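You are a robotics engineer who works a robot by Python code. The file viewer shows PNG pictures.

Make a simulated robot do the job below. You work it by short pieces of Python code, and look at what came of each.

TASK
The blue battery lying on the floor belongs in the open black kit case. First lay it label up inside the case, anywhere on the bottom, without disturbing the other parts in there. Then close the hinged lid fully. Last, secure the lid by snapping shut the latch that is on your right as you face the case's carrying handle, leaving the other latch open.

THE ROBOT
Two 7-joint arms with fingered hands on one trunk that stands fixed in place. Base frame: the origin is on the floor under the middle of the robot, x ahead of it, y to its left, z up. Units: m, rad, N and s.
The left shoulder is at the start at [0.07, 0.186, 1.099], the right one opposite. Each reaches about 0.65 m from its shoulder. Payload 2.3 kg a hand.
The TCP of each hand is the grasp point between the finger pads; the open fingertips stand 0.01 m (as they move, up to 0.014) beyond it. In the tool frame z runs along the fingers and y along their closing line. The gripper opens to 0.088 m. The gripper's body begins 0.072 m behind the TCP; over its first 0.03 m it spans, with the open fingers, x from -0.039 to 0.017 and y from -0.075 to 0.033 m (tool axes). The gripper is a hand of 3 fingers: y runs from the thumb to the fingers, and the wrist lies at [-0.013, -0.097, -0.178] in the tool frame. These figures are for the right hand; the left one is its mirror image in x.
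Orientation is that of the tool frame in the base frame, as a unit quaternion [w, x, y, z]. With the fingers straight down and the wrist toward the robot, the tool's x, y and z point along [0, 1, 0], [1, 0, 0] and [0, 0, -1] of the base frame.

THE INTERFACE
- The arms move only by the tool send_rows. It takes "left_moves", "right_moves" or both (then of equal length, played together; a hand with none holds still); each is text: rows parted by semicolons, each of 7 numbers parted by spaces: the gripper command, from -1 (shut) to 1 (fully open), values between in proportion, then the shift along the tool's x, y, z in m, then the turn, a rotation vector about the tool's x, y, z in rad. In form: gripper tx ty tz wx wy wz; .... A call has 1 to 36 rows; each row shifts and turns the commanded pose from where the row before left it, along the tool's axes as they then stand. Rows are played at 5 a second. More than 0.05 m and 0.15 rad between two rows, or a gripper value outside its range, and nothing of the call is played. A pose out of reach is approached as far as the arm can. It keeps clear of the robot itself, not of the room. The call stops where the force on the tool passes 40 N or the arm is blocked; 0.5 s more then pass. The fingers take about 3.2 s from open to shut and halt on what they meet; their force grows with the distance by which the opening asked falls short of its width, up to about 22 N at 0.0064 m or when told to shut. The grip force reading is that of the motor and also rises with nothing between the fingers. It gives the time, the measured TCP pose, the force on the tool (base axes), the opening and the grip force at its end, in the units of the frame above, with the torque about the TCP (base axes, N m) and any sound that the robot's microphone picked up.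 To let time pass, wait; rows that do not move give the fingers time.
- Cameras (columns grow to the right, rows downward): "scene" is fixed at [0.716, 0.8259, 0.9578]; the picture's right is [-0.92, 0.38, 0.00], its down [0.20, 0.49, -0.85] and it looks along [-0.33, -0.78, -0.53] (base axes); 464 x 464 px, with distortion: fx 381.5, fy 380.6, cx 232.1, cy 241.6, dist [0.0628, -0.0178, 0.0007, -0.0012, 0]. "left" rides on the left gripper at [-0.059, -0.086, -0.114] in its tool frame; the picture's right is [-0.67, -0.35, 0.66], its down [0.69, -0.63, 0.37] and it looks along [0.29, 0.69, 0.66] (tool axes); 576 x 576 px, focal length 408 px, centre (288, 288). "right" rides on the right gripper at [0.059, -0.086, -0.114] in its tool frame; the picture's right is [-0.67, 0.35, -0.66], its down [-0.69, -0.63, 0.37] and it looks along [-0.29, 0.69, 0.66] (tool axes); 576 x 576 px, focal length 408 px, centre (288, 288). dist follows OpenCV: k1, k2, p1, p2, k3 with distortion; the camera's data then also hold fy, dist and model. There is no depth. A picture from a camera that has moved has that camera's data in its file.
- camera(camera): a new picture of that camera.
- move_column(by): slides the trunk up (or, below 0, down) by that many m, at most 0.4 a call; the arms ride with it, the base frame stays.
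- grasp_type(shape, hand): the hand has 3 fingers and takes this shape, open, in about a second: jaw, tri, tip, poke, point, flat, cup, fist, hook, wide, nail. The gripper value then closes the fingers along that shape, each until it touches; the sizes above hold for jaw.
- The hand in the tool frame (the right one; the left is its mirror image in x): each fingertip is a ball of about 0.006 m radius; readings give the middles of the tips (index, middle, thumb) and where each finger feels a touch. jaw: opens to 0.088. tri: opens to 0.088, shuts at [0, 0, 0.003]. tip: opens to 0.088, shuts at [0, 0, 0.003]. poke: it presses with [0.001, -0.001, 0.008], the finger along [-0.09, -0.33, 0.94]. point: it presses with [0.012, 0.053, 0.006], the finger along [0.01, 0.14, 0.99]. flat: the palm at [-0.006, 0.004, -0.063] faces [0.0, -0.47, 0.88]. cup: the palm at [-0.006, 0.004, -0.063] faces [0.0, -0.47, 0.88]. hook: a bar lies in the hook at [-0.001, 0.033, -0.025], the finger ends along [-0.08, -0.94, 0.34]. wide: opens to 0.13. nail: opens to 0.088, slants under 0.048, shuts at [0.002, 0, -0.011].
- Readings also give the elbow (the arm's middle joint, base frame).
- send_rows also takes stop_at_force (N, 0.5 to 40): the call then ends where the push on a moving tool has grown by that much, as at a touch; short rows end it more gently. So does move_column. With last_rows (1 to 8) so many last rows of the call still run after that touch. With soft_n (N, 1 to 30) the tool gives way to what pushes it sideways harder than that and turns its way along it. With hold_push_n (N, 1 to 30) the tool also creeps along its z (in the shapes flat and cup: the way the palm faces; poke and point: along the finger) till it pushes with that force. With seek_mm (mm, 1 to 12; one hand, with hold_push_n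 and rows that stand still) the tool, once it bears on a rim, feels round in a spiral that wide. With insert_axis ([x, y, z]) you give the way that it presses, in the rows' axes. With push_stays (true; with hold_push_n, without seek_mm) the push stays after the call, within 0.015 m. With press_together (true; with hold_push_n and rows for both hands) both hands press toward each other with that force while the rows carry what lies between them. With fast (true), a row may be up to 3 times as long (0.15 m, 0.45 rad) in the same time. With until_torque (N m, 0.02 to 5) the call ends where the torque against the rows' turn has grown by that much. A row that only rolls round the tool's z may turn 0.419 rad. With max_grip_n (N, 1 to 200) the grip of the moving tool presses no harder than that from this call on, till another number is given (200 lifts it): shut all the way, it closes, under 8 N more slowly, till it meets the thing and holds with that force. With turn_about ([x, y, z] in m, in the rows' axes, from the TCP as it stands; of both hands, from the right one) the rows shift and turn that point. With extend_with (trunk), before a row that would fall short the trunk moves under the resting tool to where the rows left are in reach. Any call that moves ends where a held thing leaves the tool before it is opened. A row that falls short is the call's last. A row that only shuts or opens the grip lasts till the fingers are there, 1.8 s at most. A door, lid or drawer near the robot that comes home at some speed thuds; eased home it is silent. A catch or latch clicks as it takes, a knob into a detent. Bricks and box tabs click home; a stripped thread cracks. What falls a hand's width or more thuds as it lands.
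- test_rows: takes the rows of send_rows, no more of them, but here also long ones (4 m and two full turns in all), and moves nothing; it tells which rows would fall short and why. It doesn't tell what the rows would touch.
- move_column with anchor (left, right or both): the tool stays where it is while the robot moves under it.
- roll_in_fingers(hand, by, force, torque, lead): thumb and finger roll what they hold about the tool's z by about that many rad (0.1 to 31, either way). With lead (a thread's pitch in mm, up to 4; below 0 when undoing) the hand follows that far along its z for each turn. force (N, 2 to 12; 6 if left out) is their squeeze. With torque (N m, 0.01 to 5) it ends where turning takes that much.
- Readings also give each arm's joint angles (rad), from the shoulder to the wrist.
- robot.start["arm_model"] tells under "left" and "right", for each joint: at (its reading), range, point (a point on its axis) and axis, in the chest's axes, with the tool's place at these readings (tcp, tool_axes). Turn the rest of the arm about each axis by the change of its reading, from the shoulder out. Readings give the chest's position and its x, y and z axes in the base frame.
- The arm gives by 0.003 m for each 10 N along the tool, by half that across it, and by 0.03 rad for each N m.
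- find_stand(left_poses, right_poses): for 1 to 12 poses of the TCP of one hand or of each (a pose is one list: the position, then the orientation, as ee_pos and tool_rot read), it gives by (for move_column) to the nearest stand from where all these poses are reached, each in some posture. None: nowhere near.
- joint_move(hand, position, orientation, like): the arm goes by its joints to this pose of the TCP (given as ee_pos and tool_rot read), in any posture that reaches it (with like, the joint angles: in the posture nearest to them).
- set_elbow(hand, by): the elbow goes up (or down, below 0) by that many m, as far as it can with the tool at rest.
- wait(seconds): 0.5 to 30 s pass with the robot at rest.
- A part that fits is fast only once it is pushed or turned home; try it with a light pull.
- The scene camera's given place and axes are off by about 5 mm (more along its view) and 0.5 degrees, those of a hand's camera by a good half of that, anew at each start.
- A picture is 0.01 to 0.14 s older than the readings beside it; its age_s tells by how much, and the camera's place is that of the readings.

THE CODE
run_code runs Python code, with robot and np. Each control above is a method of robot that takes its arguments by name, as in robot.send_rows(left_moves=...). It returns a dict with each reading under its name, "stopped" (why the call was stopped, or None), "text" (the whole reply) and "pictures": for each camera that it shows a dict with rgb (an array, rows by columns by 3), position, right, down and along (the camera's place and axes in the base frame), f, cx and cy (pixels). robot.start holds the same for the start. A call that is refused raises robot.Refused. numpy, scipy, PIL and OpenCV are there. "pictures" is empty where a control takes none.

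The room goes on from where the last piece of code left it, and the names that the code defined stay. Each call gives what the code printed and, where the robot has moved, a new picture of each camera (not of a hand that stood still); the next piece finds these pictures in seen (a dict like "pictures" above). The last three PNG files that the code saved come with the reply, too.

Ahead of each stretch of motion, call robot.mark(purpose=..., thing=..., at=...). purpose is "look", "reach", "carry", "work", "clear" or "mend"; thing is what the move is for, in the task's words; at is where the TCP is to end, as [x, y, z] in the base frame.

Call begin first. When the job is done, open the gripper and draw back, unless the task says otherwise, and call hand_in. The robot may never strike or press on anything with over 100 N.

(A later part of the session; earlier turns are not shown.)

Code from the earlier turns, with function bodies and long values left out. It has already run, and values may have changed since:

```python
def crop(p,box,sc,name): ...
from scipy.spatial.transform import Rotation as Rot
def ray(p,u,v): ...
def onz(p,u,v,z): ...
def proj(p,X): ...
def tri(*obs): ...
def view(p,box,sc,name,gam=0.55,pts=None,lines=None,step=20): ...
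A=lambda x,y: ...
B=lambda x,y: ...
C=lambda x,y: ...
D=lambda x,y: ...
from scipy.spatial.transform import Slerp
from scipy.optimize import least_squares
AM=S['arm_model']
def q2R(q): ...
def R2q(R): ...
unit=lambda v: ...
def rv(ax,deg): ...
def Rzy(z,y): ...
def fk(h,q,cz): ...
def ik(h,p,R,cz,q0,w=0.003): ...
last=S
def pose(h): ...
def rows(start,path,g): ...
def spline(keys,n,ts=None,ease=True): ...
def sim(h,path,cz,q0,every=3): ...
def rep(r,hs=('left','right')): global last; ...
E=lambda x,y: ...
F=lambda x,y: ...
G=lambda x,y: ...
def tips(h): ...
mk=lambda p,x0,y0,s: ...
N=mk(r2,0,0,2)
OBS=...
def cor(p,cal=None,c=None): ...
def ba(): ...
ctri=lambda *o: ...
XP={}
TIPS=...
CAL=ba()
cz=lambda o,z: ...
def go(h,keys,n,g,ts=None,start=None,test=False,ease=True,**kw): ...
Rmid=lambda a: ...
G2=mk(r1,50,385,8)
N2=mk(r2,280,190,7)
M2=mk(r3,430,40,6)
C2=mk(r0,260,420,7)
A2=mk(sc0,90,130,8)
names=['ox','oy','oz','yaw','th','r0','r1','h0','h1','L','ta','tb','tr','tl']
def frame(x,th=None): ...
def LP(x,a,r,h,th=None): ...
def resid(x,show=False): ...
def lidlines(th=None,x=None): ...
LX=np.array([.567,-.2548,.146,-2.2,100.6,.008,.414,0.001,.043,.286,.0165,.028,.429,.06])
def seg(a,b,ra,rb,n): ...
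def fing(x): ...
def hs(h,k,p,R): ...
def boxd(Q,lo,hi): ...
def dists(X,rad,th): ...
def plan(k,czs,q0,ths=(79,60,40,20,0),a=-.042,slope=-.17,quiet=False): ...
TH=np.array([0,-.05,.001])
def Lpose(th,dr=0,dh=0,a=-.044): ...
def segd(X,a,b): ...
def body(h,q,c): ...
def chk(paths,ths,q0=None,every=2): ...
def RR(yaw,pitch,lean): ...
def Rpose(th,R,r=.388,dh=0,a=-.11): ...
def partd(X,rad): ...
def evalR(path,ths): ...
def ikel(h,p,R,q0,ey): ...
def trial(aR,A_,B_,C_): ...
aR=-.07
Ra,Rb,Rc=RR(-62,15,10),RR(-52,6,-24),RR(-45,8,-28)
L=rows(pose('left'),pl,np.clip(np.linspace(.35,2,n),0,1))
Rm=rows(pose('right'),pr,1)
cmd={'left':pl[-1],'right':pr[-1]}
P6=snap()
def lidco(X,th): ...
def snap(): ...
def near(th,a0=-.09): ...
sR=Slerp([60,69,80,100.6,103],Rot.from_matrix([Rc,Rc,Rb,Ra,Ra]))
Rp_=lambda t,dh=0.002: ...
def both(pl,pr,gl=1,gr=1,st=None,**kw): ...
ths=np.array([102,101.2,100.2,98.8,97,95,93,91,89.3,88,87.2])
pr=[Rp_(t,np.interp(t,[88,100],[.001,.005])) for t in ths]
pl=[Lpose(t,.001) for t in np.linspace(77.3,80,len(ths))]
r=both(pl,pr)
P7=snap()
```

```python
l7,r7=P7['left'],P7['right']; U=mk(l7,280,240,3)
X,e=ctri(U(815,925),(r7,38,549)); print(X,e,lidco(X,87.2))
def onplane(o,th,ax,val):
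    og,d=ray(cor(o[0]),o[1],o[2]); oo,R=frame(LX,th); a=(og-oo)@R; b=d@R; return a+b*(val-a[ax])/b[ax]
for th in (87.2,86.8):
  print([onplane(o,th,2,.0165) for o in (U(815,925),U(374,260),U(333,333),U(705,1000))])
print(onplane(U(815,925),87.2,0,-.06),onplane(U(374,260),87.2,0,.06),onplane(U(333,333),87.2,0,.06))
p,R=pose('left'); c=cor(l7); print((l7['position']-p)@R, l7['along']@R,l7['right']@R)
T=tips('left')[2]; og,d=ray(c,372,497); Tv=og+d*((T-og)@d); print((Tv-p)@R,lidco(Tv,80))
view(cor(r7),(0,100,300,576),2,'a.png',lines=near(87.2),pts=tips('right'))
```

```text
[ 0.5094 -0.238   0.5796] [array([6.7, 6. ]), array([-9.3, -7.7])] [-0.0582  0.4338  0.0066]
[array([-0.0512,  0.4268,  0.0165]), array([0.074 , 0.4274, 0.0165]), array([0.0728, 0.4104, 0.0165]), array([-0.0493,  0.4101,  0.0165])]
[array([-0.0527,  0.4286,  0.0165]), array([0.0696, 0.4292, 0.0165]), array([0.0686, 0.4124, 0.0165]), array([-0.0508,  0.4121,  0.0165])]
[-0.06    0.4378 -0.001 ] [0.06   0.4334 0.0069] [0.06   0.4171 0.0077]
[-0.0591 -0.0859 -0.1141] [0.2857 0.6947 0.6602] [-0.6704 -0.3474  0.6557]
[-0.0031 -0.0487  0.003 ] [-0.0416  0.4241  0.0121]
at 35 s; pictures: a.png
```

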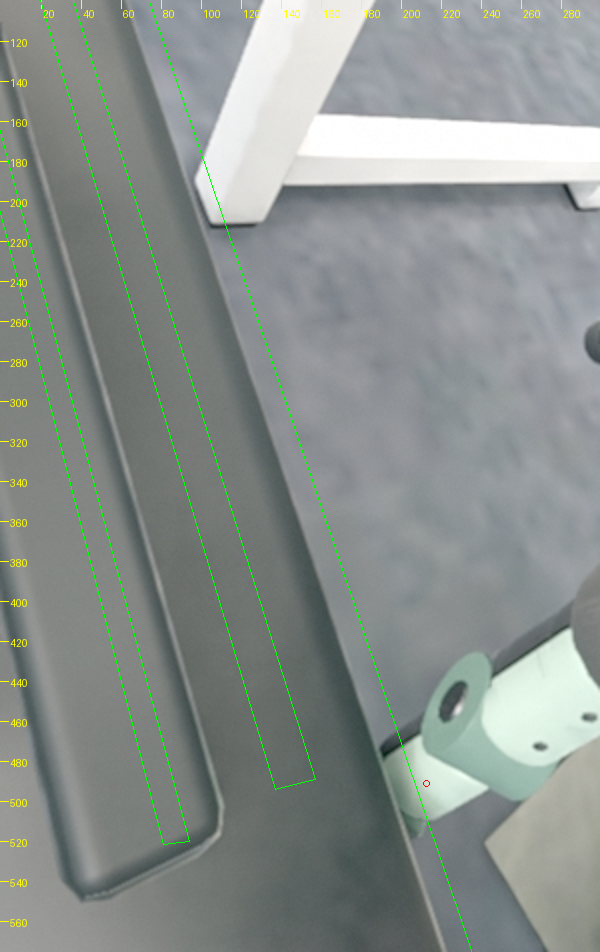

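```python
r6,l6=P6['right'],P6['left']; V=mk(r6,0,0,1.7); W=mk(r7,0,100,2); U6=mk(l6,280,240,3)
nm=[n for n in OBS if not n.startswith(('tab','hA','hB'))]
X0=np.array([XP[n] for n in nm]); sig=np.array([[.005,.005,.008,.009,.009,.009],[.003]*3+[.005]*3,[.003]*3+[.005]*3])
def full(z,show=False):
    cal=z[:18].reshape(3,6); x=z[18:32]; t7=z[32]; XX=z[33:].reshape(-1,3); cache={}
    ox,oy,oz,yaw,th,ra,rb,h0,h1,Lh,ta,tb,tr,tl=x
    def cc(p):
        if id(p) not in cache: cache[id(p)]=cor(p,cal)
        return cache[id(p)]
    base=[(cal/sig).ravel(),[(h0-.001)/.001,(ra-.008)/.002,(Lh-.286)/.002]]
    for n,Xi in zip(nm,XX):
        for p,u,v in OBS[n]: base.append((proj(cc(p),Xi)-[u,v])/.8)
        if n.startswith('foot'): base.append([(Xi[2]-.007)/.004])
    for p,T,u,v in TIPS: base.append((proj(cc(p),T)-[u,v])/3)
    out=[]
    def pt(o,*c,s=1,th=None): out.extend((proj(cc(o[0]),LP(x,*c,th=th))-o[1:])/s)
    def ln(o,r_,h_,s=1,th=None):
        p=cc(o[0]); og,d=ray(p,*o[1:]); a=LP(x,-.1,r_,h_,th); b=LP(x,.1,r_,h_,th); out.append(unit(np.cross(a-og,b-og))@d*p['f']/s)
    for n,a in dict(hA1=.2,hA2=.14,hB1=-.14,hB2=-.2).items():
        for o in OBS[n]: pt(o,a,0,0)
    for o in [G2(283,148),N2(243,170),M2(314,208),A2(167,176),U6(878,484)]: pt(o,tl,tr,ta)
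    for o in [G2(270,912),C2(466,483),A2(487,144)]: pt(o,-tl,tr,ta)
    for o in [G2(226,190),N2(158,226),U6(822,525)]: pt(o,tl,rb,ta)
    for o in [G2(206,945),C2(405,485)]: pt(o,-tl,rb,ta)
    pt(G2(354,155),tl,tr,tb); pt(G2(346,915),-tl,tr,tb); pt(C2(505,512),-tl,tr,tb)
    for o in [G(384,200),G(386,1100),C2(312,1085),N(860,975),A2(700,153)]: ln(o,rb,h1)
    for o in [M2(15,48),M2(850,790)]: ln(o,rb,h0,2)
    k=len(out)
    ln(V(0,268),rb,ta,2); ln(V(10,0),tr,ta,2); ln(V(45,0),tr,tb,2); ln(V(417,700),tr,tb,2); ln(V(430,870),rb,h1,2); pt(V(265,810),-tl,rb,ta,s=3); pt(V(394,742),-tl,tr,ta,s=3)
    pt(U(333,333),tl,rb,ta,s=2,th=t7); pt(U(374,260),tl,tr,ta,s=2,th=t7); pt(U(817,930),-tl,tr,ta,s=2,th=t7); ln(U(705,1000),rb,ta,2,t7); ln(U(420,275),tr,tb,2,t7); ln(U(888,910),tr,tb,2,t7); ln(U(300,128),rb,h1,2,t7)
    ln(W(0,620),tr,ta,3,t7); pt(W(68,905),-tl,tr,ta,s=4,th=t7); ln(W(118,0),rb,h1,2,t7); ln(W(445,950),rb,h1,3,t7)
    if show: print(np.round(out[:k],1)); print(np.round(out[k:],1))
    return np.r_[np.concatenate(base),out]
z0=np.r_[CAL.ravel(),LX,86.6,X0.ravel()]; xs=np.ones(len(z0))*.01; xs[[21,22,32]]=1
s=least_squares(full,z0,loss='soft_l1',x_scale=xs,max_nfev=40); z=s.x
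print(z[:18].reshape(3,6)); print({k:round(float(v),4) for k,v in zip(names,z[18:32])},z[32]); full(z,True);
```

```text
[[-0.0028  0.0033 -0.0026 -0.0058  0.0016  0.0038]
 [ 0.0012 -0.0024 -0.0019  0.0033 -0.0007  0.0071]
 [-0.0016  0.0018  0.0009 -0.003   0.0021  0.0005]]
{'ox': 0.567, 'oy': -0.2525, 'oz': 0.1489, 'yaw': -2.2618, 'th': 101.0874, 'r0': 0.008, 'r1': 0.4141, 'h0': 0.001, 'h1': 0.0425, 'L': 0.286, 'ta': 0.0123, 'tb': 0.0242, 'tr': 0.4292, 'tl': 0.0589} 86.58072910876125
[ 0.4  0.3 -0.1  0.4  0.2  0.1  0.7 -0.8  0.3  1.8  0.4  1.1  0.6 -0.6
 -0.5  0.7 -1.6 -0.5 -0.   0.2  0.3 -0.7 -0.7 -0.5  0.2 -0.2 -0.6  0.2
 -0.5 -1.3  0.3 -0.5 -1.1  1.   0.1 -0.7 -0.8  0.   0.1  0.1  1.1 -0.2
  1.1 -1.5 -0.   0.1  0.2  0.1  0.4 -0.5  1.2 -0.5  1.  -1.2 -0.4 -0.2
  0.  -0.7 -0.4 -1.1 -0.6  0.8 -0.1  0.1 -0.5 -2.4 -0.2  0.8  0.4 -0.6
  0.1  0.3 -0.8 -0.5 -1.1  1.7 -0.7  0.1 -0.1]
[-0.9  0.9  0.2  0.1 -2.2 -0.4  0.8 -0.9 -0.2 -0.4 -0.8 -0.5  0.3  0.3
  1.4 -0.1 -0.4  0.7 -0.  -0.5  0.1 -0.7  0.3  2.2]
at 35 s; pictures: none, as the robot has not moved
```

```python
CAL=z[:18].reshape(3,6); LX=z[18:32].copy()
print(lidco(tips('right')[2],86.58),lidco(cmd['right'][0]+cmd['right'][1]@TH,86.58))
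ths=np.array([86,85,83.8,82.6,81.5,80.3,79,77.5,76,74.5,73,71.5,70.5,70])
pr=[Rp_(t,.004) for t in ths]
tl_=[80,80,80,80,79.8,79.2,78.1,76.7,75.2,73.7,72.2,70.7,69.7,69.2]
pl=[Lpose(t,.001) for t in tl_]
t2=np.arange(68,44,-2.)
chk({'left':pl+[Lpose(t-.8,.001) for t in t2],'right':pr+[Rp_(max(t,60),.004) if t>=60 else Rpose(t,Rc,.395,.004,aR) for t in t2]},np.r_[ths,t2],every=3)
robot.mark(purpose='work',thing='hinged lid',at=pl[-1][0].tolist())
r=both(pl+pl[-1:]*2,pr+pr[-1:]*2)
P8=snap()
print(lidco(tips('left')[2],70),lidco(tips('right')[2],70))
view(cor(P8['left']),(200,240,576,576),2.6,'b.png',lines=near(70),pts=tips('left'))
```

```text
[-0.0689  0.3928  0.0578] [-0.0699  0.3913  0.0575]
0 86 LR 0.083  | l e0.000 q[ 2.1 -0.4  0.6  0.8  0.4  0.1  0.6] lid 0.032/0.065 tab 0.044 base 0.401 lat 0.450 | r e0.000 q[ 2.4  0.4  0.5  0.7  2.1  1.3 -2.1] lid 0.005/0.019 tab 0.025 base 0.393 lat 0.571 part 0.059
3 83 LR 0.064  | l e0.000 q[ 2.1 -0.4  0.6  0.8  0.4  0.1  0.6] lid 0.009/0.042 tab 0.019 base 0.401 lat 0.450 | r e0.000 q[ 2.3  0.4  0.6  0.7  2.2  1.3 -2.1] lid 0.005/0.023 tab 0.025 base 0.385 lat 0.571 part 0.062
6 79 LR 0.054  | l e0.000 q[ 2.2 -0.3  0.6  0.9  0.3  0.2  0.6] lid 0.002/0.032 tab 0.007 base 0.399 lat 0.452 | r e0.000 q[ 2.3  0.4  0.6  0.7  2.2  1.3 -2.1] lid 0.005/0.026 tab 0.025 base 0.371 lat 0.571 part 0.064
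9 74 LR 0.053  | l e0.000 q[ 2.2 -0.1  0.7  1.1  0.3  0.2  0.6] lid 0.002/0.031 tab 0.006 base 0.394 lat 0.447 | r e0.000 q[ 2.4  0.4  0.6  0.8  2.2  1.3 -2. ] lid 0.005/0.028 tab 0.025 base 0.364 lat 0.548 part 0.064
12 70 LR 0.053  | l e0.000 q[ 2.2 -0.   0.7  1.2  0.3  0.1  0.6] lid 0.002/0.030 tab 0.006 base 0.379 lat 0.436 | r e0.000 q[ 2.4  0.3  0.6  0.9  2.2  1.2 -1.9] lid 0.005/0.030 tab 0.025 base 0.359 lat 0.527 part 0.067
15 66 LR 0.053  | l e0.000 q[2.2 0.1 0.7 1.2 0.2 0.1 0.6] lid 0.002/0.030 tab 0.006 base 0.359 lat 0.419 | r e0.000 q[ 2.4  0.3  0.6  1.   2.2  1.1 -1.8] lid 0.005/0.031 tab 0.025 base 0.352 lat 0.503 part 0.079
18 60 LR 0.053  | l e0.000 q[2.2 0.2 0.7 1.3 0.2 0.  0.6] lid 0.002/0.033 tab 0.006 base 0.330 lat 0.393 | r e0.000 q[ 2.3  0.2  0.7  1.   2.2  1.1 -1.7] lid 0.005/0.033 tab 0.025 base 0.338 lat 0.469 part 0.097
21 54 LR 0.053  | l e0.000 q[2.1 0.3 0.7 1.4 0.2 0.  0.6] lid 0.002/0.034 tab 0.006 base 0.299 lat 0.363 | r e0.000 q[ 2.3  0.1  0.7  1.   2.2  1.1 -1.6] lid 0.005/0.035 tab 0.025 base 0.320 lat 0.434 part 0.116
24 48 LR 0.053  | l e0.000 q[2.1 0.4 0.7 1.4 0.2 0.  0.6] lid 0.002/0.034 tab 0.006 base 0.265 lat 0.333 | r e0.000 q[ 2.3 -0.   0.7  1.   2.2  1.1 -1.5] lid 0.005/0.037 tab 0.025 base 0.298 lat 0.399 part 0.130
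25 46 LR 0.053  | l e0.000 q[2.  0.5 0.7 1.4 0.2 0.  0.6] lid 0.002/0.034 tab 0.006 base 0.253 lat 0.322 | r e0.000 q[ 2.2 -0.   0.7  0.9  2.2  1.  -1.5] lid 0.005/0.035 tab 0.025 base 0.290 lat 0.387 part 0.135
t 38.6 stopped None chest [0.0032, -0.0011, 0.5294] {'left_mean force': [0.25, 0.14, -0.05], 'right_mean force': [0.04, -0.12, 0.0], "left joints allow a turn about the tool's z of": [0.524, -0.349], "right joints allow a turn about the tool's z of": [0.349, -1.047]}
left [0.5758, -0.0885, 0.5431] [0.471, 0.456, 0.662, -0.363] F [-0.3, 0.1, -0.1] w 0.0822 0.0 elb [0.2644, 0.169, 0.6495] q [2.199, -0.002, 0.712, 1.211, 0.253, 0.169, 0.613]
right [0.5361, -0.1979, 0.5294] [-0.158, 0.912, 0.36, 0.114] F [-0.5, 0.1, 0.6] w 0.0827 0.0 elb [0.2311, -0.2466, 0.6794] q [2.409, 0.328, 0.616, 0.969, 2.244, 1.168, -1.895]
[-0.0436  0.4218 -0.0008] [-0.0688  0.396   0.0521]
at 39 s; pictures: scene, right, left, b.png
```

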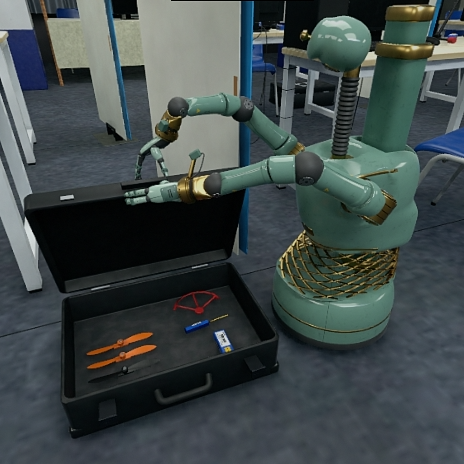

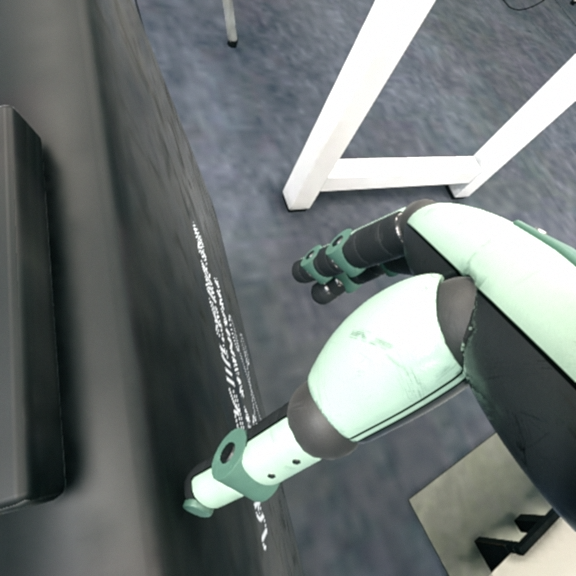

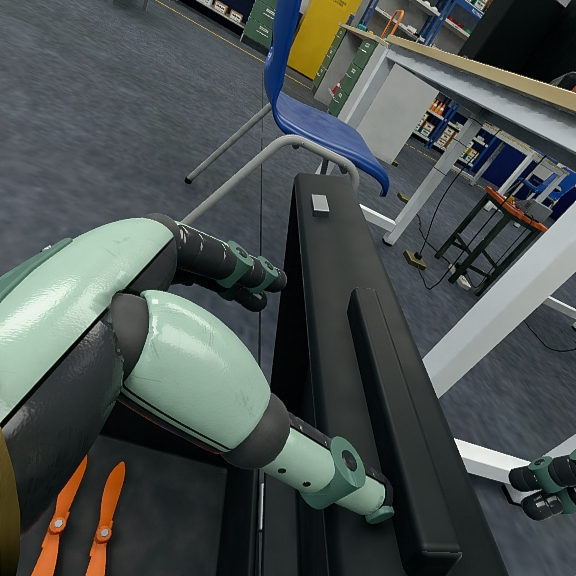

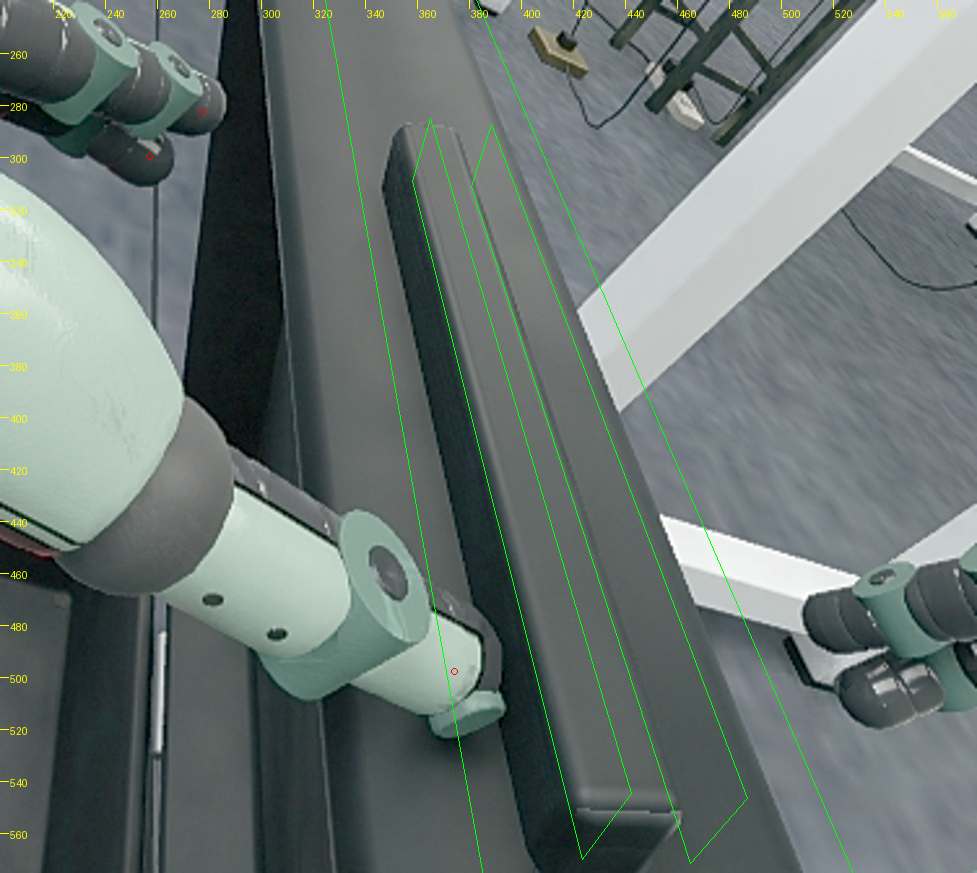

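```python
print(last['left_fingertips'],last['right_fingertips'])
ths=np.array([69.2,68,66.4,64.6,62.8,61,59,57,55,53,51.4,50.4,50])
pr=[Rpose(t,Rc,.395,.003,aR) for t in ths]; pl=[Lpose(t-.8,.0005) for t in ths]
robot.mark(purpose='work',thing='hinged lid',at=pl[-1][0].tolist())
r=both(pl,pr)
P9=snap()
print(last['left_fingertips'],lidco(tips('left')[2],49.2),lidco(tips('right')[2],49.2))
view(cor(P9['left']),(150,240,526,576),2.6,'b.png',lines=near(49.2),pts=tips('left'))
```

```text
[[-0.0047, 0.0478, 0.0029], [0.0091, 0.0504, 0.0034], [0.0002, -0.0498, 0.0016]] [[0.0044, 0.0493, 0.002], [-0.0094, 0.0505, 0.0031], [-0.0001, -0.0497, 0.0008]]
t 42.2 stopped None chest [0.0032, 0.0004, 0.5298] {'left_touch': [None, None, [-0.0043, -0.0501, 0.0072]], "left joints allow a turn about the tool's z of": [0.698, -0.873], "right joints allow a turn about the tool's z of": [0.175, -1.222]}
left [0.5757, 0.0421, 0.4538] [0.405, 0.359, 0.729, -0.42] F [-0.2, 2.8, -1.0] w 0.0768 0.0 elb [0.2655, 0.2651, 0.6219] q [2.096, 0.419, 0.689, 1.429, 0.178, 0.054, 0.555]
right [0.5411, -0.0706, 0.476] [-0.162, 0.91, 0.364, 0.117] F [0.4, 0.9, 0.0] w 0.0877 0.0 elb [0.2533, -0.176, 0.6649] q [2.285, 0.028, 0.674, 0.991, 2.222, 1.07, -1.553]
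[[-0.0047, 0.0478, 0.0029], [0.0091, 0.0504, 0.0034], [-0.0008, -0.0464, 0.0002]] [-0.0418  0.4221  0.0014] [-0.0697  0.3952  0.0583]
at 43 s; pictures: scene, right, left, b.png
```

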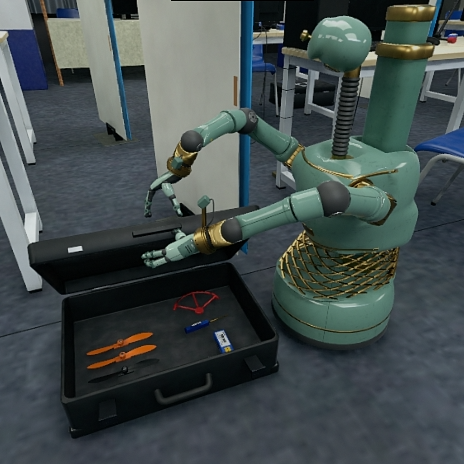

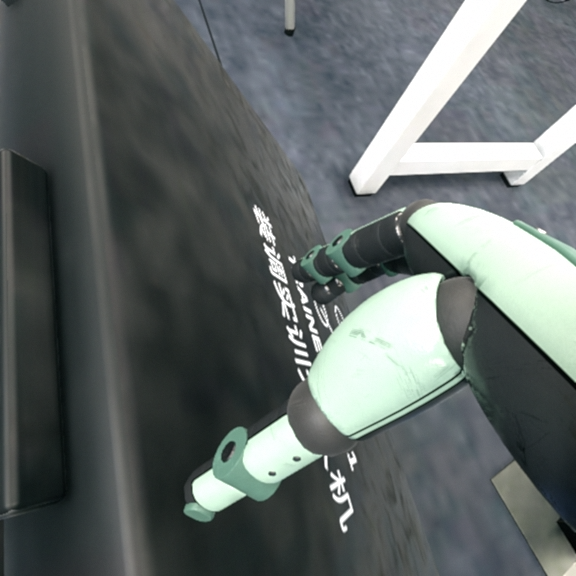

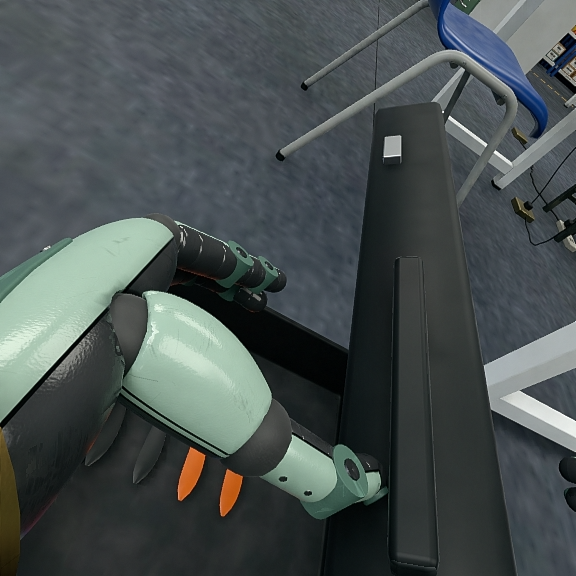

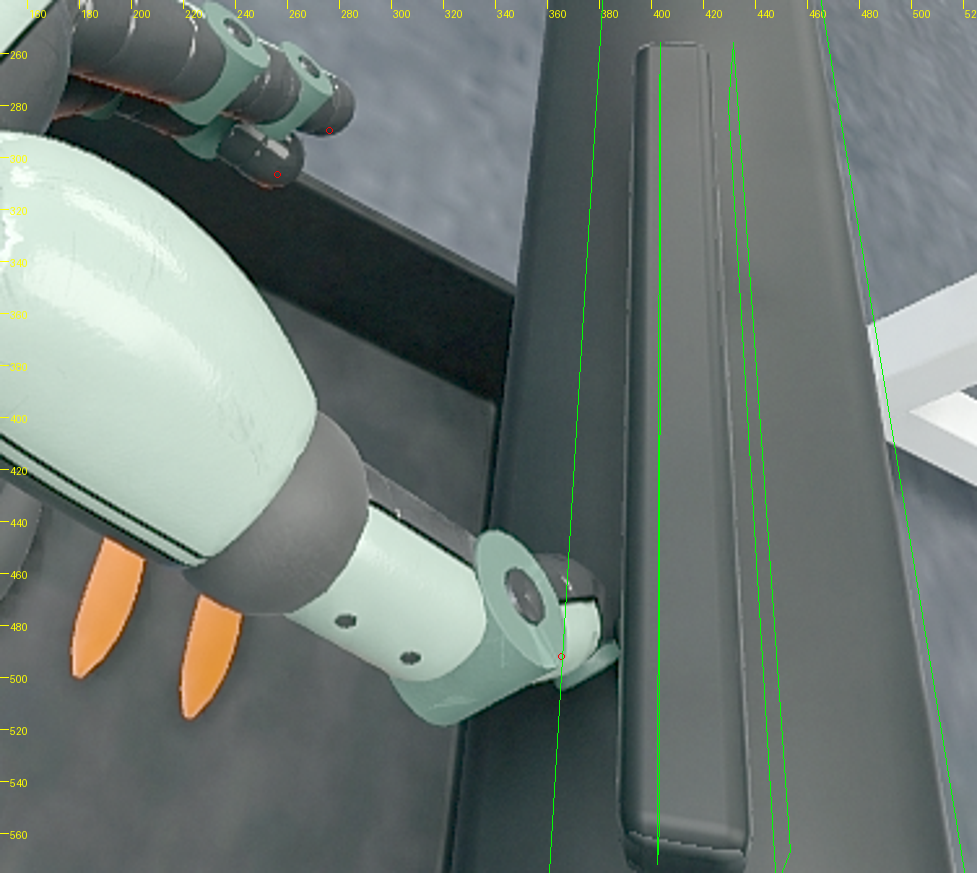

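```python
print(robot.camera(camera='left')['text'][:100])
def plan2(czs,q0,ths,a=-.042,slope=-.27,ymin=(.2,)):
    lo,hi=np.array(AM['left']['range']).T; lo=lo+.08; hi=hi-.08; lo[3]=.7; n=len(ths); ymin=np.broadcast_to(ymin,(n,))
    def f(x,show=False,wt=150):
        Q=x.reshape(n,7); out=[]; Rs=[cmd['left'][1]]
        for q,th,c,ym in zip(Q,ths,czs,ymin):
            p,R,pts=fk('left',q,c); X,rad=hs('left','thumb',p,R); Rs.append(R)
            e=X[0]-LP(LX,a,LX[6]+.007,LX[10]-.006-.004*(th<20),th); out.append(e*300)
            d=dists(X,rad,th); far=np.linalg.norm(X-X[0],axis=1); want=np.minimum(.25*far,.02)
            out+= [np.minimum(d[z]-want,0)*100 for z in ('lid','base','latch','handle')]
            Rl=frame(LX,th)[1]; fd=unit(X[0]-X[4])@Rl; out.append([5*min(fd[2]-slope,0),3*max(fd[1]+.5,0),5*min(R[:,1]@Rl[:,2]-ym,0),1*max(fd[2]-.1,0)])
            if show: print(th,'e %.4f'%np.linalg.norm(e),'q',q.round(2),'f',fd.round(2),'y',(R[:,1]@Rl).round(2),'wr',pts[5].round(2),'el',pts[3].round(2),[float(round(d[z][far>.025].min(),3)) for z in ('lid','base','latch')],'tab %.4f'%d['tab'].min())
        out.append(.1*np.diff(np.vstack([q0,Q]),axis=0).ravel())
        for i in range(n): out.append(.3*Rot.from_matrix(Rs[i+1]@Rs[i].T).as_rotvec())
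        return np.concatenate(out)
    s=least_squares(f,np.tile(np.clip(q0,lo+.01,hi-.01),n),bounds=(np.tile(lo,n),np.tile(hi,n)),max_nfev=50)
    print('cost',s.cost); f(s.x,True); return s.x.reshape(n,7)
print(frame(LX,49)[1].T@cmd['left'][1])
T2=[36,15,0]; C2_=[.53,.53,.448]
for ym in (.1,.3,.5): Q2=plan2(C2_,np.array(last['left_joint angles']),T2,ymin=ym)
```

```text
taken
[[-0.427   0.8445  0.3232]
 [-0.5582  0.035  -0.829 ]
 [-0.7114 -0.5344  0.4565]]
cost 0.040935023536632184
36 e 0.0000 q [ 1.9   0.57  0.66  1.46 -0.83  0.52  0.73] f [ 0.34 -0.94  0.05] y [0.87 0.48 0.1 ] wr [0.42 0.22 0.46] el [0.27 0.3  0.58] [0.033, 0.263, 0.283] tab -0.0002
15 e 0.0000 q [ 1.42  0.49  0.54  1.04 -0.93  0.8   1.1 ] f [ 0.47 -0.85 -0.23] y [0.81 0.58 0.1 ] wr [0.4  0.27 0.31] el [0.27 0.28 0.48] [0.03, 0.121, 0.137] tab 0.0006
0 e 0.0000 q [ 1.18  0.39  0.5   0.7  -0.93  0.86  1.5 ] f [ 0.53 -0.8  -0.27] y [0.76 0.64 0.1 ] wr [0.39 0.28 0.18] el [0.26 0.26 0.35] [0.028, 0.031, 0.02] tab -0.0002
cost 0.11080816507353831
36 e 0.0000 q [ 1.91  0.55  0.62  1.45 -0.96  0.62  0.68] f [ 0.37 -0.93 -0.  ] y [0.82 0.48 0.3 ] wr [0.42 0.22 0.45] el [0.27 0.3  0.58] [0.033, 0.265, 0.282] tab -0.0008
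15 e 0.0000 q [ 1.39  0.47  0.52  1.   -0.97  0.92  0.99] f [ 0.49 -0.83 -0.27] y [0.79 0.54 0.3 ] wr [0.4  0.27 0.3 ] el [0.27 0.28 0.47] [0.029, 0.122, 0.134] tab 0.0001
0 e 0.0001 q [ 1.18  0.38  0.47  0.7  -0.88  0.96  1.32] f [ 0.55 -0.77 -0.33] y [0.75 0.6  0.28] wr [0.39 0.28 0.18] el [0.26 0.26 0.35] [0.027, 0.03, 0.019] tab -0.0013
cost 0.3026598431148039
36 e 0.0000 q [ 1.83  0.62  0.77  1.45 -1.1   0.62  0.48] f [ 0.42 -0.9  -0.06] y [0.73 0.47 0.49] wr [0.42 0.22 0.45] el [0.26 0.31 0.56] [0.031, 0.266, 0.279] tab -0.0014
15 e 0.0000 q [ 1.34  0.44  0.5   0.92 -1.01  1.07  0.89] f [ 0.54 -0.8  -0.27] y [0.71 0.49 0.5 ] wr [0.4  0.27 0.29] el [0.27 0.27 0.46] [0.022, 0.122, 0.124] tab -0.0002
0 e 0.0003 q [ 1.19  0.35  0.41  0.7  -0.83  1.05  1.18] f [ 0.57 -0.73 -0.38] y [0.72 0.54 0.43] wr [0.39 0.28 0.18] el [0.26 0.26 0.35] [0.019, 0.03, 0.019] tab -0.0023
at 45 s; pictures: none, as the robot has not moved
```

```python
Q2=plan2(C2_,np.array(last['left_joint angles']),T2,ymin=.3)
R2=[fk('left',q,c)[1] for q,c in zip(Q2,C2_)]
sL=Slerp([0,15,36,49.2],Rot.from_matrix(R2[::-1]+[cmd['left'][1]]))
def Lp2(th,dr=.0005,dh=0,a=-.042):
    R=sL(np.clip(th,0,49.2)).as_matrix(); return LP(LX,a,LX[6]+.007+dr,LX[10]-.006+dh,th)-R@TH,R
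ths=np.array([48.6,47.6,46.4,45.2,44,42.6,41.2,39.8,38.4,37,35.5,34,32.7,32])
pl=[Lp2(t,a=np.interp(t,[36,49],[-.042,-.044])) for t in ths]
pr=spline([cmd['right'],(np.array([.46,-.19,.50]),RR(-38,20,-3))],len(ths))
chk({'left':pl,'right':pr},ths,every=3)
robot.mark(purpose='work',thing='hinged lid',at=Lp2(0)[0].tolist())
r=both(pl,pr)
P10=snap()
print(last['left_fingertips'],lidco(tips('left')[2],32))
view(cor(P10['left']),(150,240,526,576),2.6,'b.png',lines=near(32),pts=tips('left'))
```

```text
cost 0.11080816507353831
36 e 0.0000 q [ 1.91  0.55  0.62  1.45 -0.96  0.62  0.68] f [ 0.37 -0.93 -0.  ] y [0.82 0.48 0.3 ] wr [0.42 0.22 0.45] el [0.27 0.3  0.58] [0.033, 0.265, 0.282] tab -0.0008
15 e 0.0000 q [ 1.39  0.47  0.52  1.   -0.97  0.92  0.99] f [ 0.49 -0.83 -0.27] y [0.79 0.54 0.3 ] wr [0.4  0.27 0.3 ] el [0.27 0.28 0.47] [0.029, 0.122, 0.134] tab 0.0001
0 e 0.0001 q [ 1.18  0.38  0.47  0.7  -0.88  0.96  1.32] f [ 0.55 -0.77 -0.33] y [0.75 0.6  0.28] wr [0.39 0.28 0.18] el [0.26 0.26 0.35] [0.027, 0.03, 0.019] tab -0.0013
0 49 LR 0.062  | l e0.000 q[2.1 0.4 0.7 1.4 0.2 0.1 0.5] lid 0.002/0.032 tab -0.000 base 0.277 lat 0.340 | r e0.000 q[ 2.3  0.   0.7  1.   2.2  1.1 -1.5] lid 0.017/0.049 tab 0.039 base 0.308 lat 0.411 part 0.124
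3 45 LR 0.095  | l e0.000 q[ 2.   0.5  0.8  1.4 -0.1  0.2  0.4] lid 0.002/0.033 tab -0.000 base 0.283 lat 0.328 | r e0.000 q[ 2.4  0.1  0.6  1.2  2.1  1.  -1.5] lid 0.057/0.088 tab 0.086 base 0.318 lat 0.420 part 0.119
6 41 LR 0.122  | l e0.000 q[ 1.8  0.6  1.   1.5 -0.4  0.3  0.3] lid 0.001/0.034 tab -0.000 base 0.276 lat 0.312 | r e0.000 q[ 2.6  0.1  0.5  1.5  2.   0.9 -1.4] lid 0.104/0.133 tab 0.146 base 0.329 lat 0.435 part 0.115
9 37 LR 0.156  | l e0.000 q[ 1.6  0.7  1.1  1.5 -0.8  0.3  0.2] lid 0.001/0.033 tab -0.000 base 0.253 lat 0.289 | r e0.000 q[ 2.7  0.1  0.4  1.7  1.9  0.9 -1.3] lid 0.147/0.175 tab 0.206 base 0.329 lat 0.453 part 0.115
12 33 LR 0.192  | l e0.000 q[ 1.5  0.8  1.2  1.4 -1.   0.4  0.3] lid 0.001/0.033 tab -0.001 base 0.227 lat 0.261 | r e0.000 q[ 2.8  0.   0.4  1.9  1.7  0.9 -1.2] lid 0.183/0.205 tab 0.247 base 0.329 lat 0.469 part 0.120
13 32 LR 0.198  | l e0.000 q[ 1.5  0.8  1.2  1.4 -1.   0.4  0.4] lid 0.001/0.033 tab -0.001 base 0.223 lat 0.257 | r e0.000 q[ 2.8  0.   0.3  1.9  1.7  0.9 -1.2] lid 0.189/0.209 tab 0.253 base 0.329 lat 0.473 part 0.121
t 48.3 stopped None chest [0.0029, 0.0006, 0.5297] {'left_touch': [None, None, [-0.0059, -0.0446, -0.0025]], "left joints allow a turn about the tool's z of": [0.0, 0.0], "right joints allow a turn about the tool's z of": [1.571, -0.873]}
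left [0.5798, 0.1173, 0.3994] [0.511, 0.613, 0.595, -0.095] F [1.5, 1.5, -3.2] w 0.0768 0.1 elb [0.2425, 0.3353, 0.5041] q [1.456, 0.799, 1.29, 1.435, -1.068, 0.363, 0.314]
right [0.4598, -0.1896, 0.5] [0.134, 0.888, 0.431, 0.089] F [0.9, 0.4, 0.7] w 0.0877 0.0 elb [0.1537, -0.177, 0.7441] q [2.862, -0.009, 0.312, 1.92, 1.758, 0.798, -1.199]
[[-0.0047, 0.0478, 0.0029], [0.0091, 0.0504, 0.0034], [-0.0018, -0.0461, 0.0003]] [-0.0397  0.4231  0.0044]
at 49 s; pictures: scene, right, left, b.png
```

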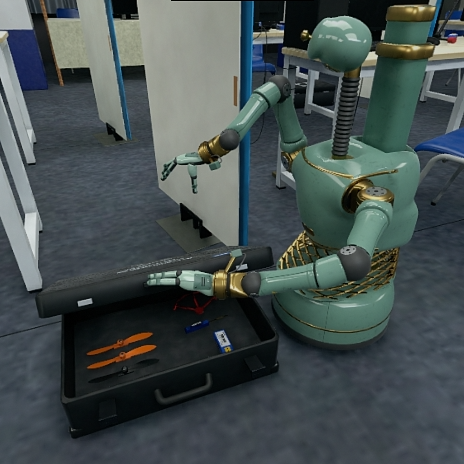

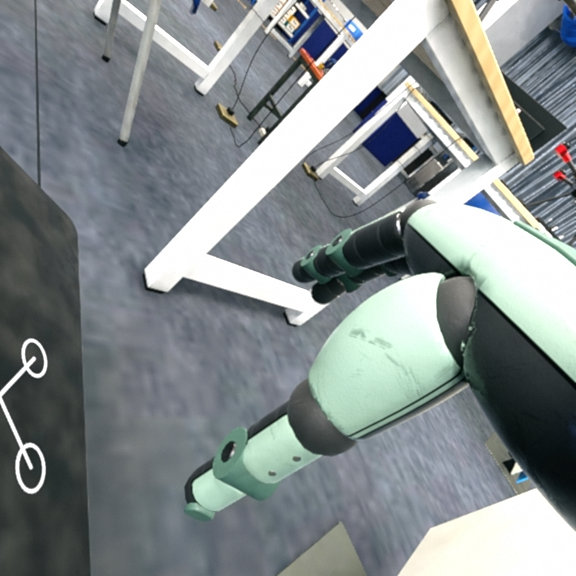

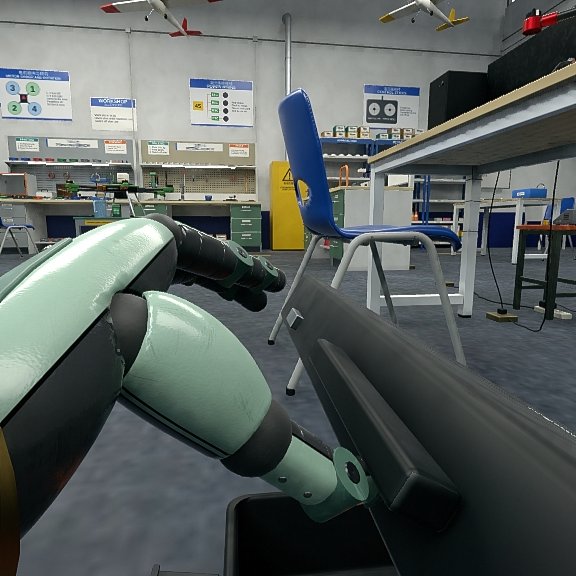

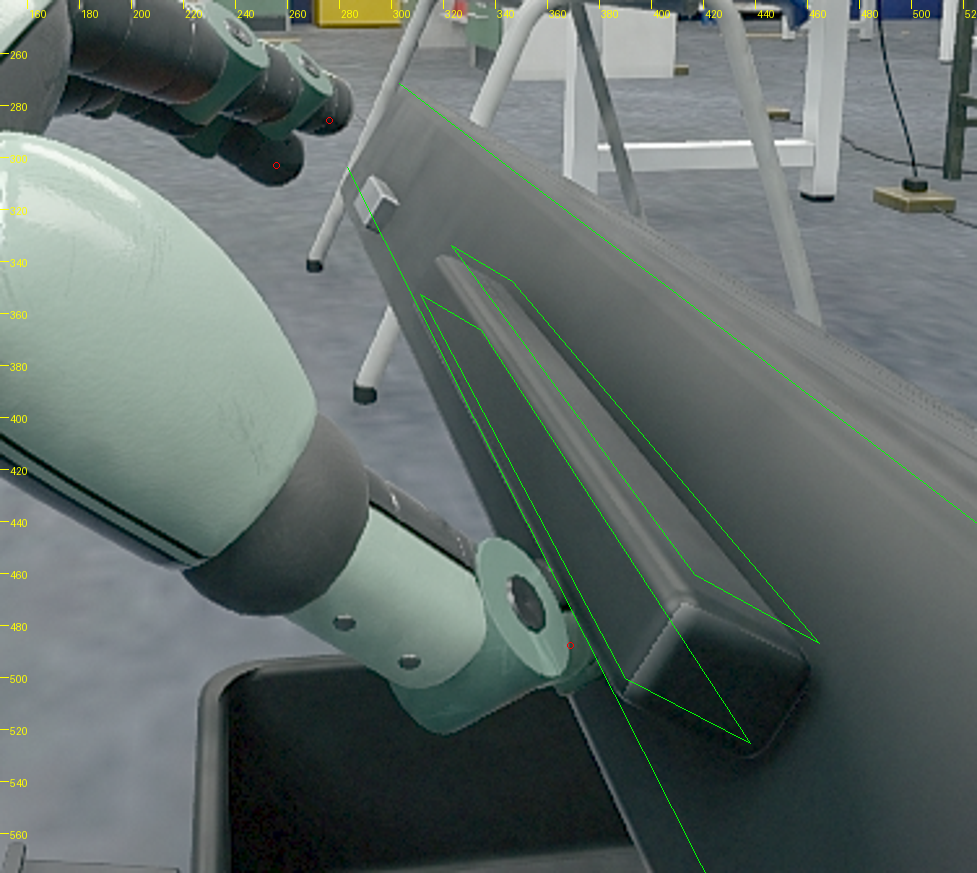

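```python
def one(h,path,g=1,st=None,**kw):
    txt=rows(st or cmd[h],path,g); t=robot.test_rows(**{h+'_moves':txt})['text']
    if 'every row is in reach' not in t: print(t); return None
    r=robot.send_rows(**{h+'_moves':txt},**kw); rep(r,[h]); cmd[h]=path[-1]; return r
def touchco(th):
    p,R=pose('left'); t=r.get('left_touch'); return None if not t else [None if x is None else lidco(p+R@np.array(x),th) for x in t]
print(touchco(32))
ths=np.array([31.4,30.4,29,27.5,26,24.5,23,21.5,20,18.8,18])
pl=[Lp2(t,dr=np.interp(t,[18,28],[-.001,.0005]),a=np.interp(t,[20,32],[-.034,-.042])) for t in ths]
r=one('left',pl)
P11=snap()
print(last['left_fingertips'],lidco(tips('left')[2],18),touchco(18))
view(cor(P11['left']),(150,240,526,576),2.6,'b.png',lines=near(18),pts=tips('left'))
```

```text
[None, None, array([-0.041 ,  0.4256,  0.0088])]
t 53.4 stopped None chest [0.0028, 0.0009, 0.5297] {'left_touch': [None, None, [-0.0048, -0.0481, -0.0103]], "left joints allow a turn about the tool's z of": [0.349, -1.047]}
left [0.5877, 0.1682, 0.3025] [0.528, 0.546, 0.642, -0.102] F [-1.9, 3.1, -1.8] w 0.0773 0.1 elb [0.2431, 0.3159, 0.4513] q [1.183, 0.689, 1.272, 1.068, -1.422, 0.562, 0.775]
[[-0.0047, 0.0478, 0.0029], [0.0091, 0.0504, 0.0034], [-0.0013, -0.0475, 0.0006]] [-0.0334  0.4218  0.0029] [None, None, array([-0.0408,  0.4289,  0.0081])]
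at 54 s; pictures: scene, left, b.png
```

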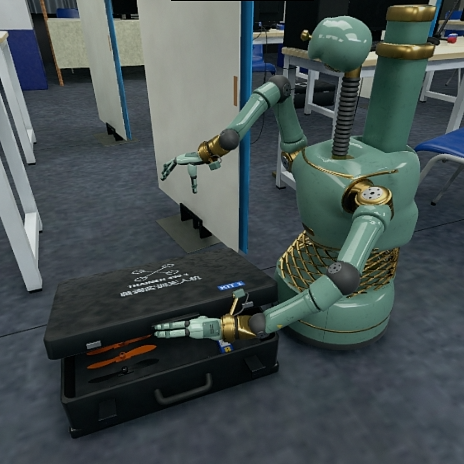

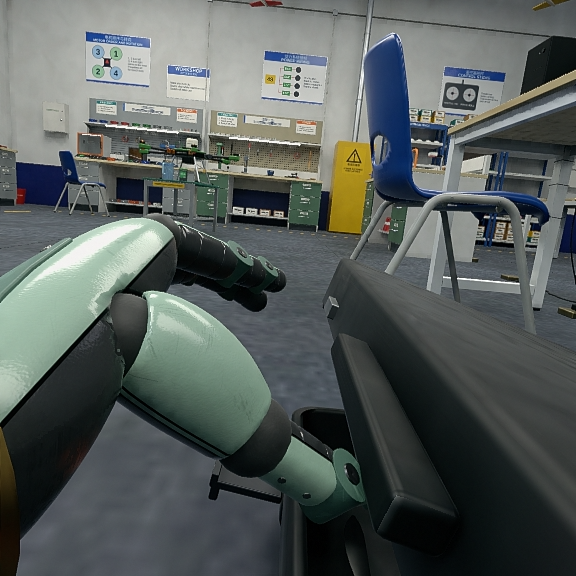

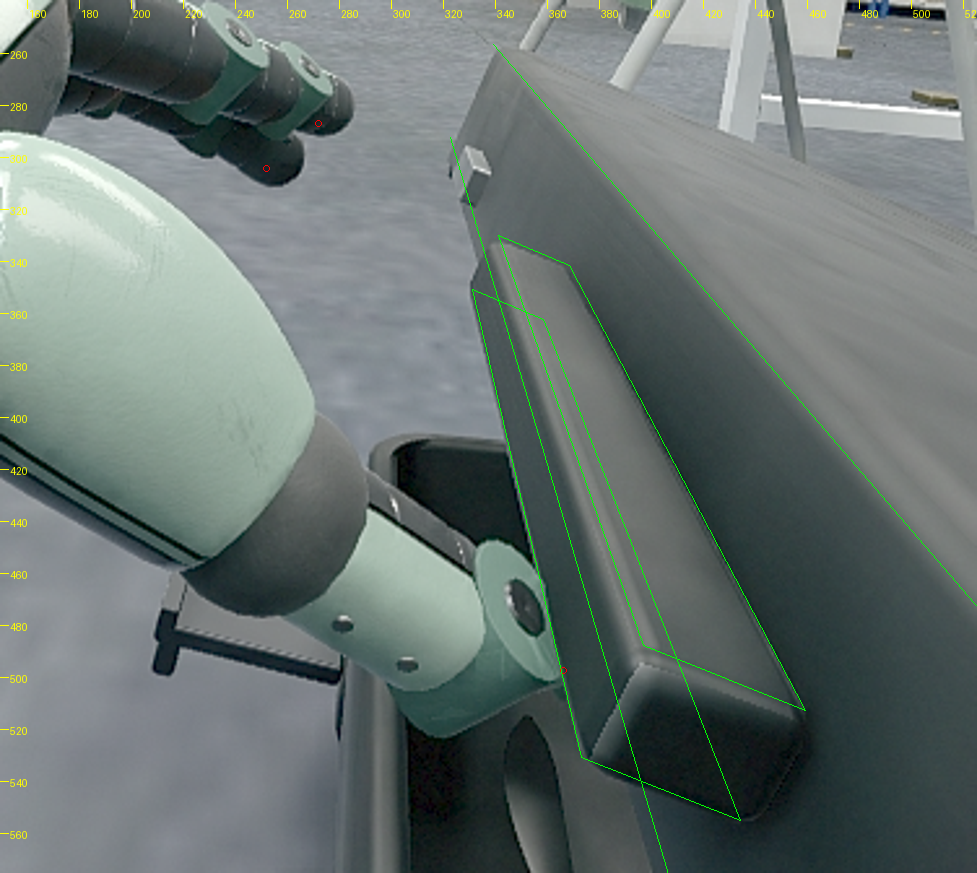

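```python
print(robot.test_rows(left_moves=rows(cmd['left'],[Lp2(t,dr=-.001,a=-.034) for t in np.linspace(17,-1.3,12)],1))['text'])
r=robot.move_column(by=-0.082,anchor='left'); rep(r)
print(last['left_fingertips'],lidco(tips('left')[2],18),touchco(18)); print(cmd['left'][0],R2q(cmd['left'][1]))
```

```text
left hand would fall short: row 7, 8, 9, 10, 11, 12 (row 7: the arm is stretched; short by 0.014 m and 0.035 rad; no clear posture reaches the last pose from here; with extend_with the robot looks for a place from which the rows are in reach)
left fingertips at the last pose, as now bent (base frame): [[0.627, 0.22, 0.176], [0.629, 0.227, 0.163], [0.553, 0.171, 0.146]]
t 57.8 stopped None chest [0.0023, 0.0005, 0.4465] {'left_touch': [None, None, [-0.0035, -0.0465, -0.011]]}
left [0.5885, 0.1682, 0.3031] [0.528, 0.546, 0.642, -0.101] F [-1.0, 3.9, -4.1] w 0.0773 0.2 elb [0.2293, 0.3456, 0.4091] q [1.386, 0.867, 1.33, 1.396, -1.044, 0.393, 0.372]
right [0.4598, -0.1897, 0.4185] [0.133, 0.889, 0.43, 0.09] F [0.3, -0.8, -0.1] w 0.0877 0.1 elb [0.153, -0.1796, 0.6626] q [2.864, -0.003, 0.312, 1.916, 1.761, 0.799, -1.206]
[[-0.0047, 0.0478, 0.0029], [0.0091, 0.0504, 0.0034], [0.0, -0.0463, 0.0001]] [-0.0317  0.4235  0.0027] [None, None, array([-0.039 ,  0.4309,  0.008 ])]
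[0.5887 0.1659 0.3074] [0.5260555608536595, 0.5465298008868787, 0.6436658694787656, -0.10131619863395651]
at 58 s; pictures: scene, right
```

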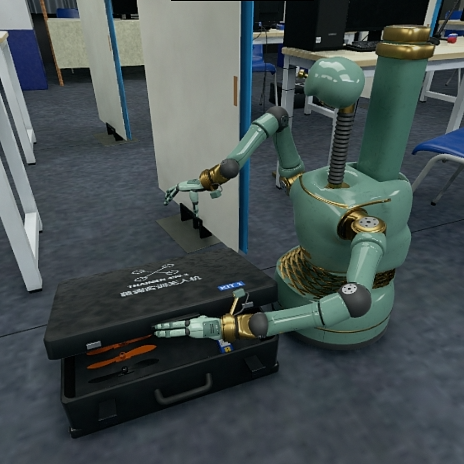

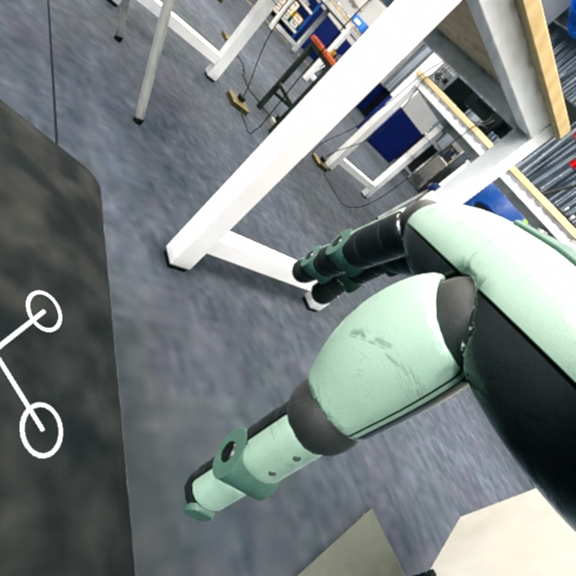

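```python
ths=np.array([17.4,16.3,14.8,13,11.2,9.4,7.7,6.1,4.7,3.5,2.6,1.9,1.3,.8,.4,0,-.4,-.7])
pl=[Lp2(t,dr=np.interp(t,[-.7,1,5],[.0008,-.0003,-.001]),a=-.034) for t in ths]
chk({'left':pl},np.maximum(ths,0),every=4)
r=one('left',pl); print(r['text'][-400:])
P12=snap()
print(last['left_fingertips'],lidco(tips('left')[2],0),touchco(0))
view(cor(P12['left']),(150,240,526,576),2.6,'b.png',lines=near(0),pts=tips('left'))
```

```text
0 17 LR 0.239  | l e0.000 q[ 1.4  0.8  1.3  1.4 -1.   0.4  0.4] lid 0.000/0.028 tab -0.004 base 0.126 lat 0.155
4 11 LR 0.273  | l e0.000 q[ 1.2  0.8  1.3  1.2 -1.2  0.5  0.6] lid -0.000/0.027 tab -0.004 base 0.082 lat 0.108
8 5 LR 0.292  | l e0.000 q[ 1.1  0.7  1.3  1.  -1.4  0.6  1. ] lid 0.000/0.026 tab -0.004 base 0.035 lat 0.058
12 1 LR 0.292  | l e0.000 q[ 1.   0.6  1.3  0.8 -1.5  0.7  1.1] lid 0.001/0.026 tab -0.004 base 0.011 lat 0.033
16 0 LR 0.292  | l e0.000 q[ 1.   0.5  1.2  0.6 -1.5  0.7  1.3] lid 0.002/0.027 tab -0.002 base 0.002 lat 0.022
17 0 LR 0.292  | l e0.000 q[ 1.   0.5  1.2  0.6 -1.5  0.7  1.3] lid 0.002/0.027 tab 0.000 base 0.002 lat 0.021
t 64.1 stopped None chest [0.0018, 0.0, 0.4467] {"left joints allow a turn about the tool's z of": [0.0, -1.745]}
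left [0.5871, 0.1999, 0.1612] [0.575, 0.433, 0.675, -0.16] F [0.2, 0.4, 0.9] w 0.0826 0.0 elb [0.2436, 0.2681, 0.3182] q [0.972, 0.456, 1.216, 0.545, -1.527, 0.733, 1.309]
.002], [-0.0094, 0.0505, 0.0031], [0.0001, -0.0506, 0.0005]]
right_joint angles: [2.859, -0.007, 0.314, 1.915, 1.761, 0.801, -1.204]
right_elbow: [0.1555, -0.1741, 0.6602]
left joints allow a turn about the tool's z of: [0.0, -1.745]
trunk travel left (down, up): [-0.004, 0.836]
chest position: [0.0018, 0.0, 0.4467]
chest axes: [[1.0, -0.0003, -0.0048], [0.0003, 1.0, -0.001], [0.0048, 0.001, 1.0]]
[[-0.0047, 0.0478, 0.0029], [0.0091, 0.0504, 0.0034], [-0.001, -0.0503, 0.0009]] [-0.0347  0.4214 -0.0013] None
at 64 s; pictures: scene, left, b.png
```

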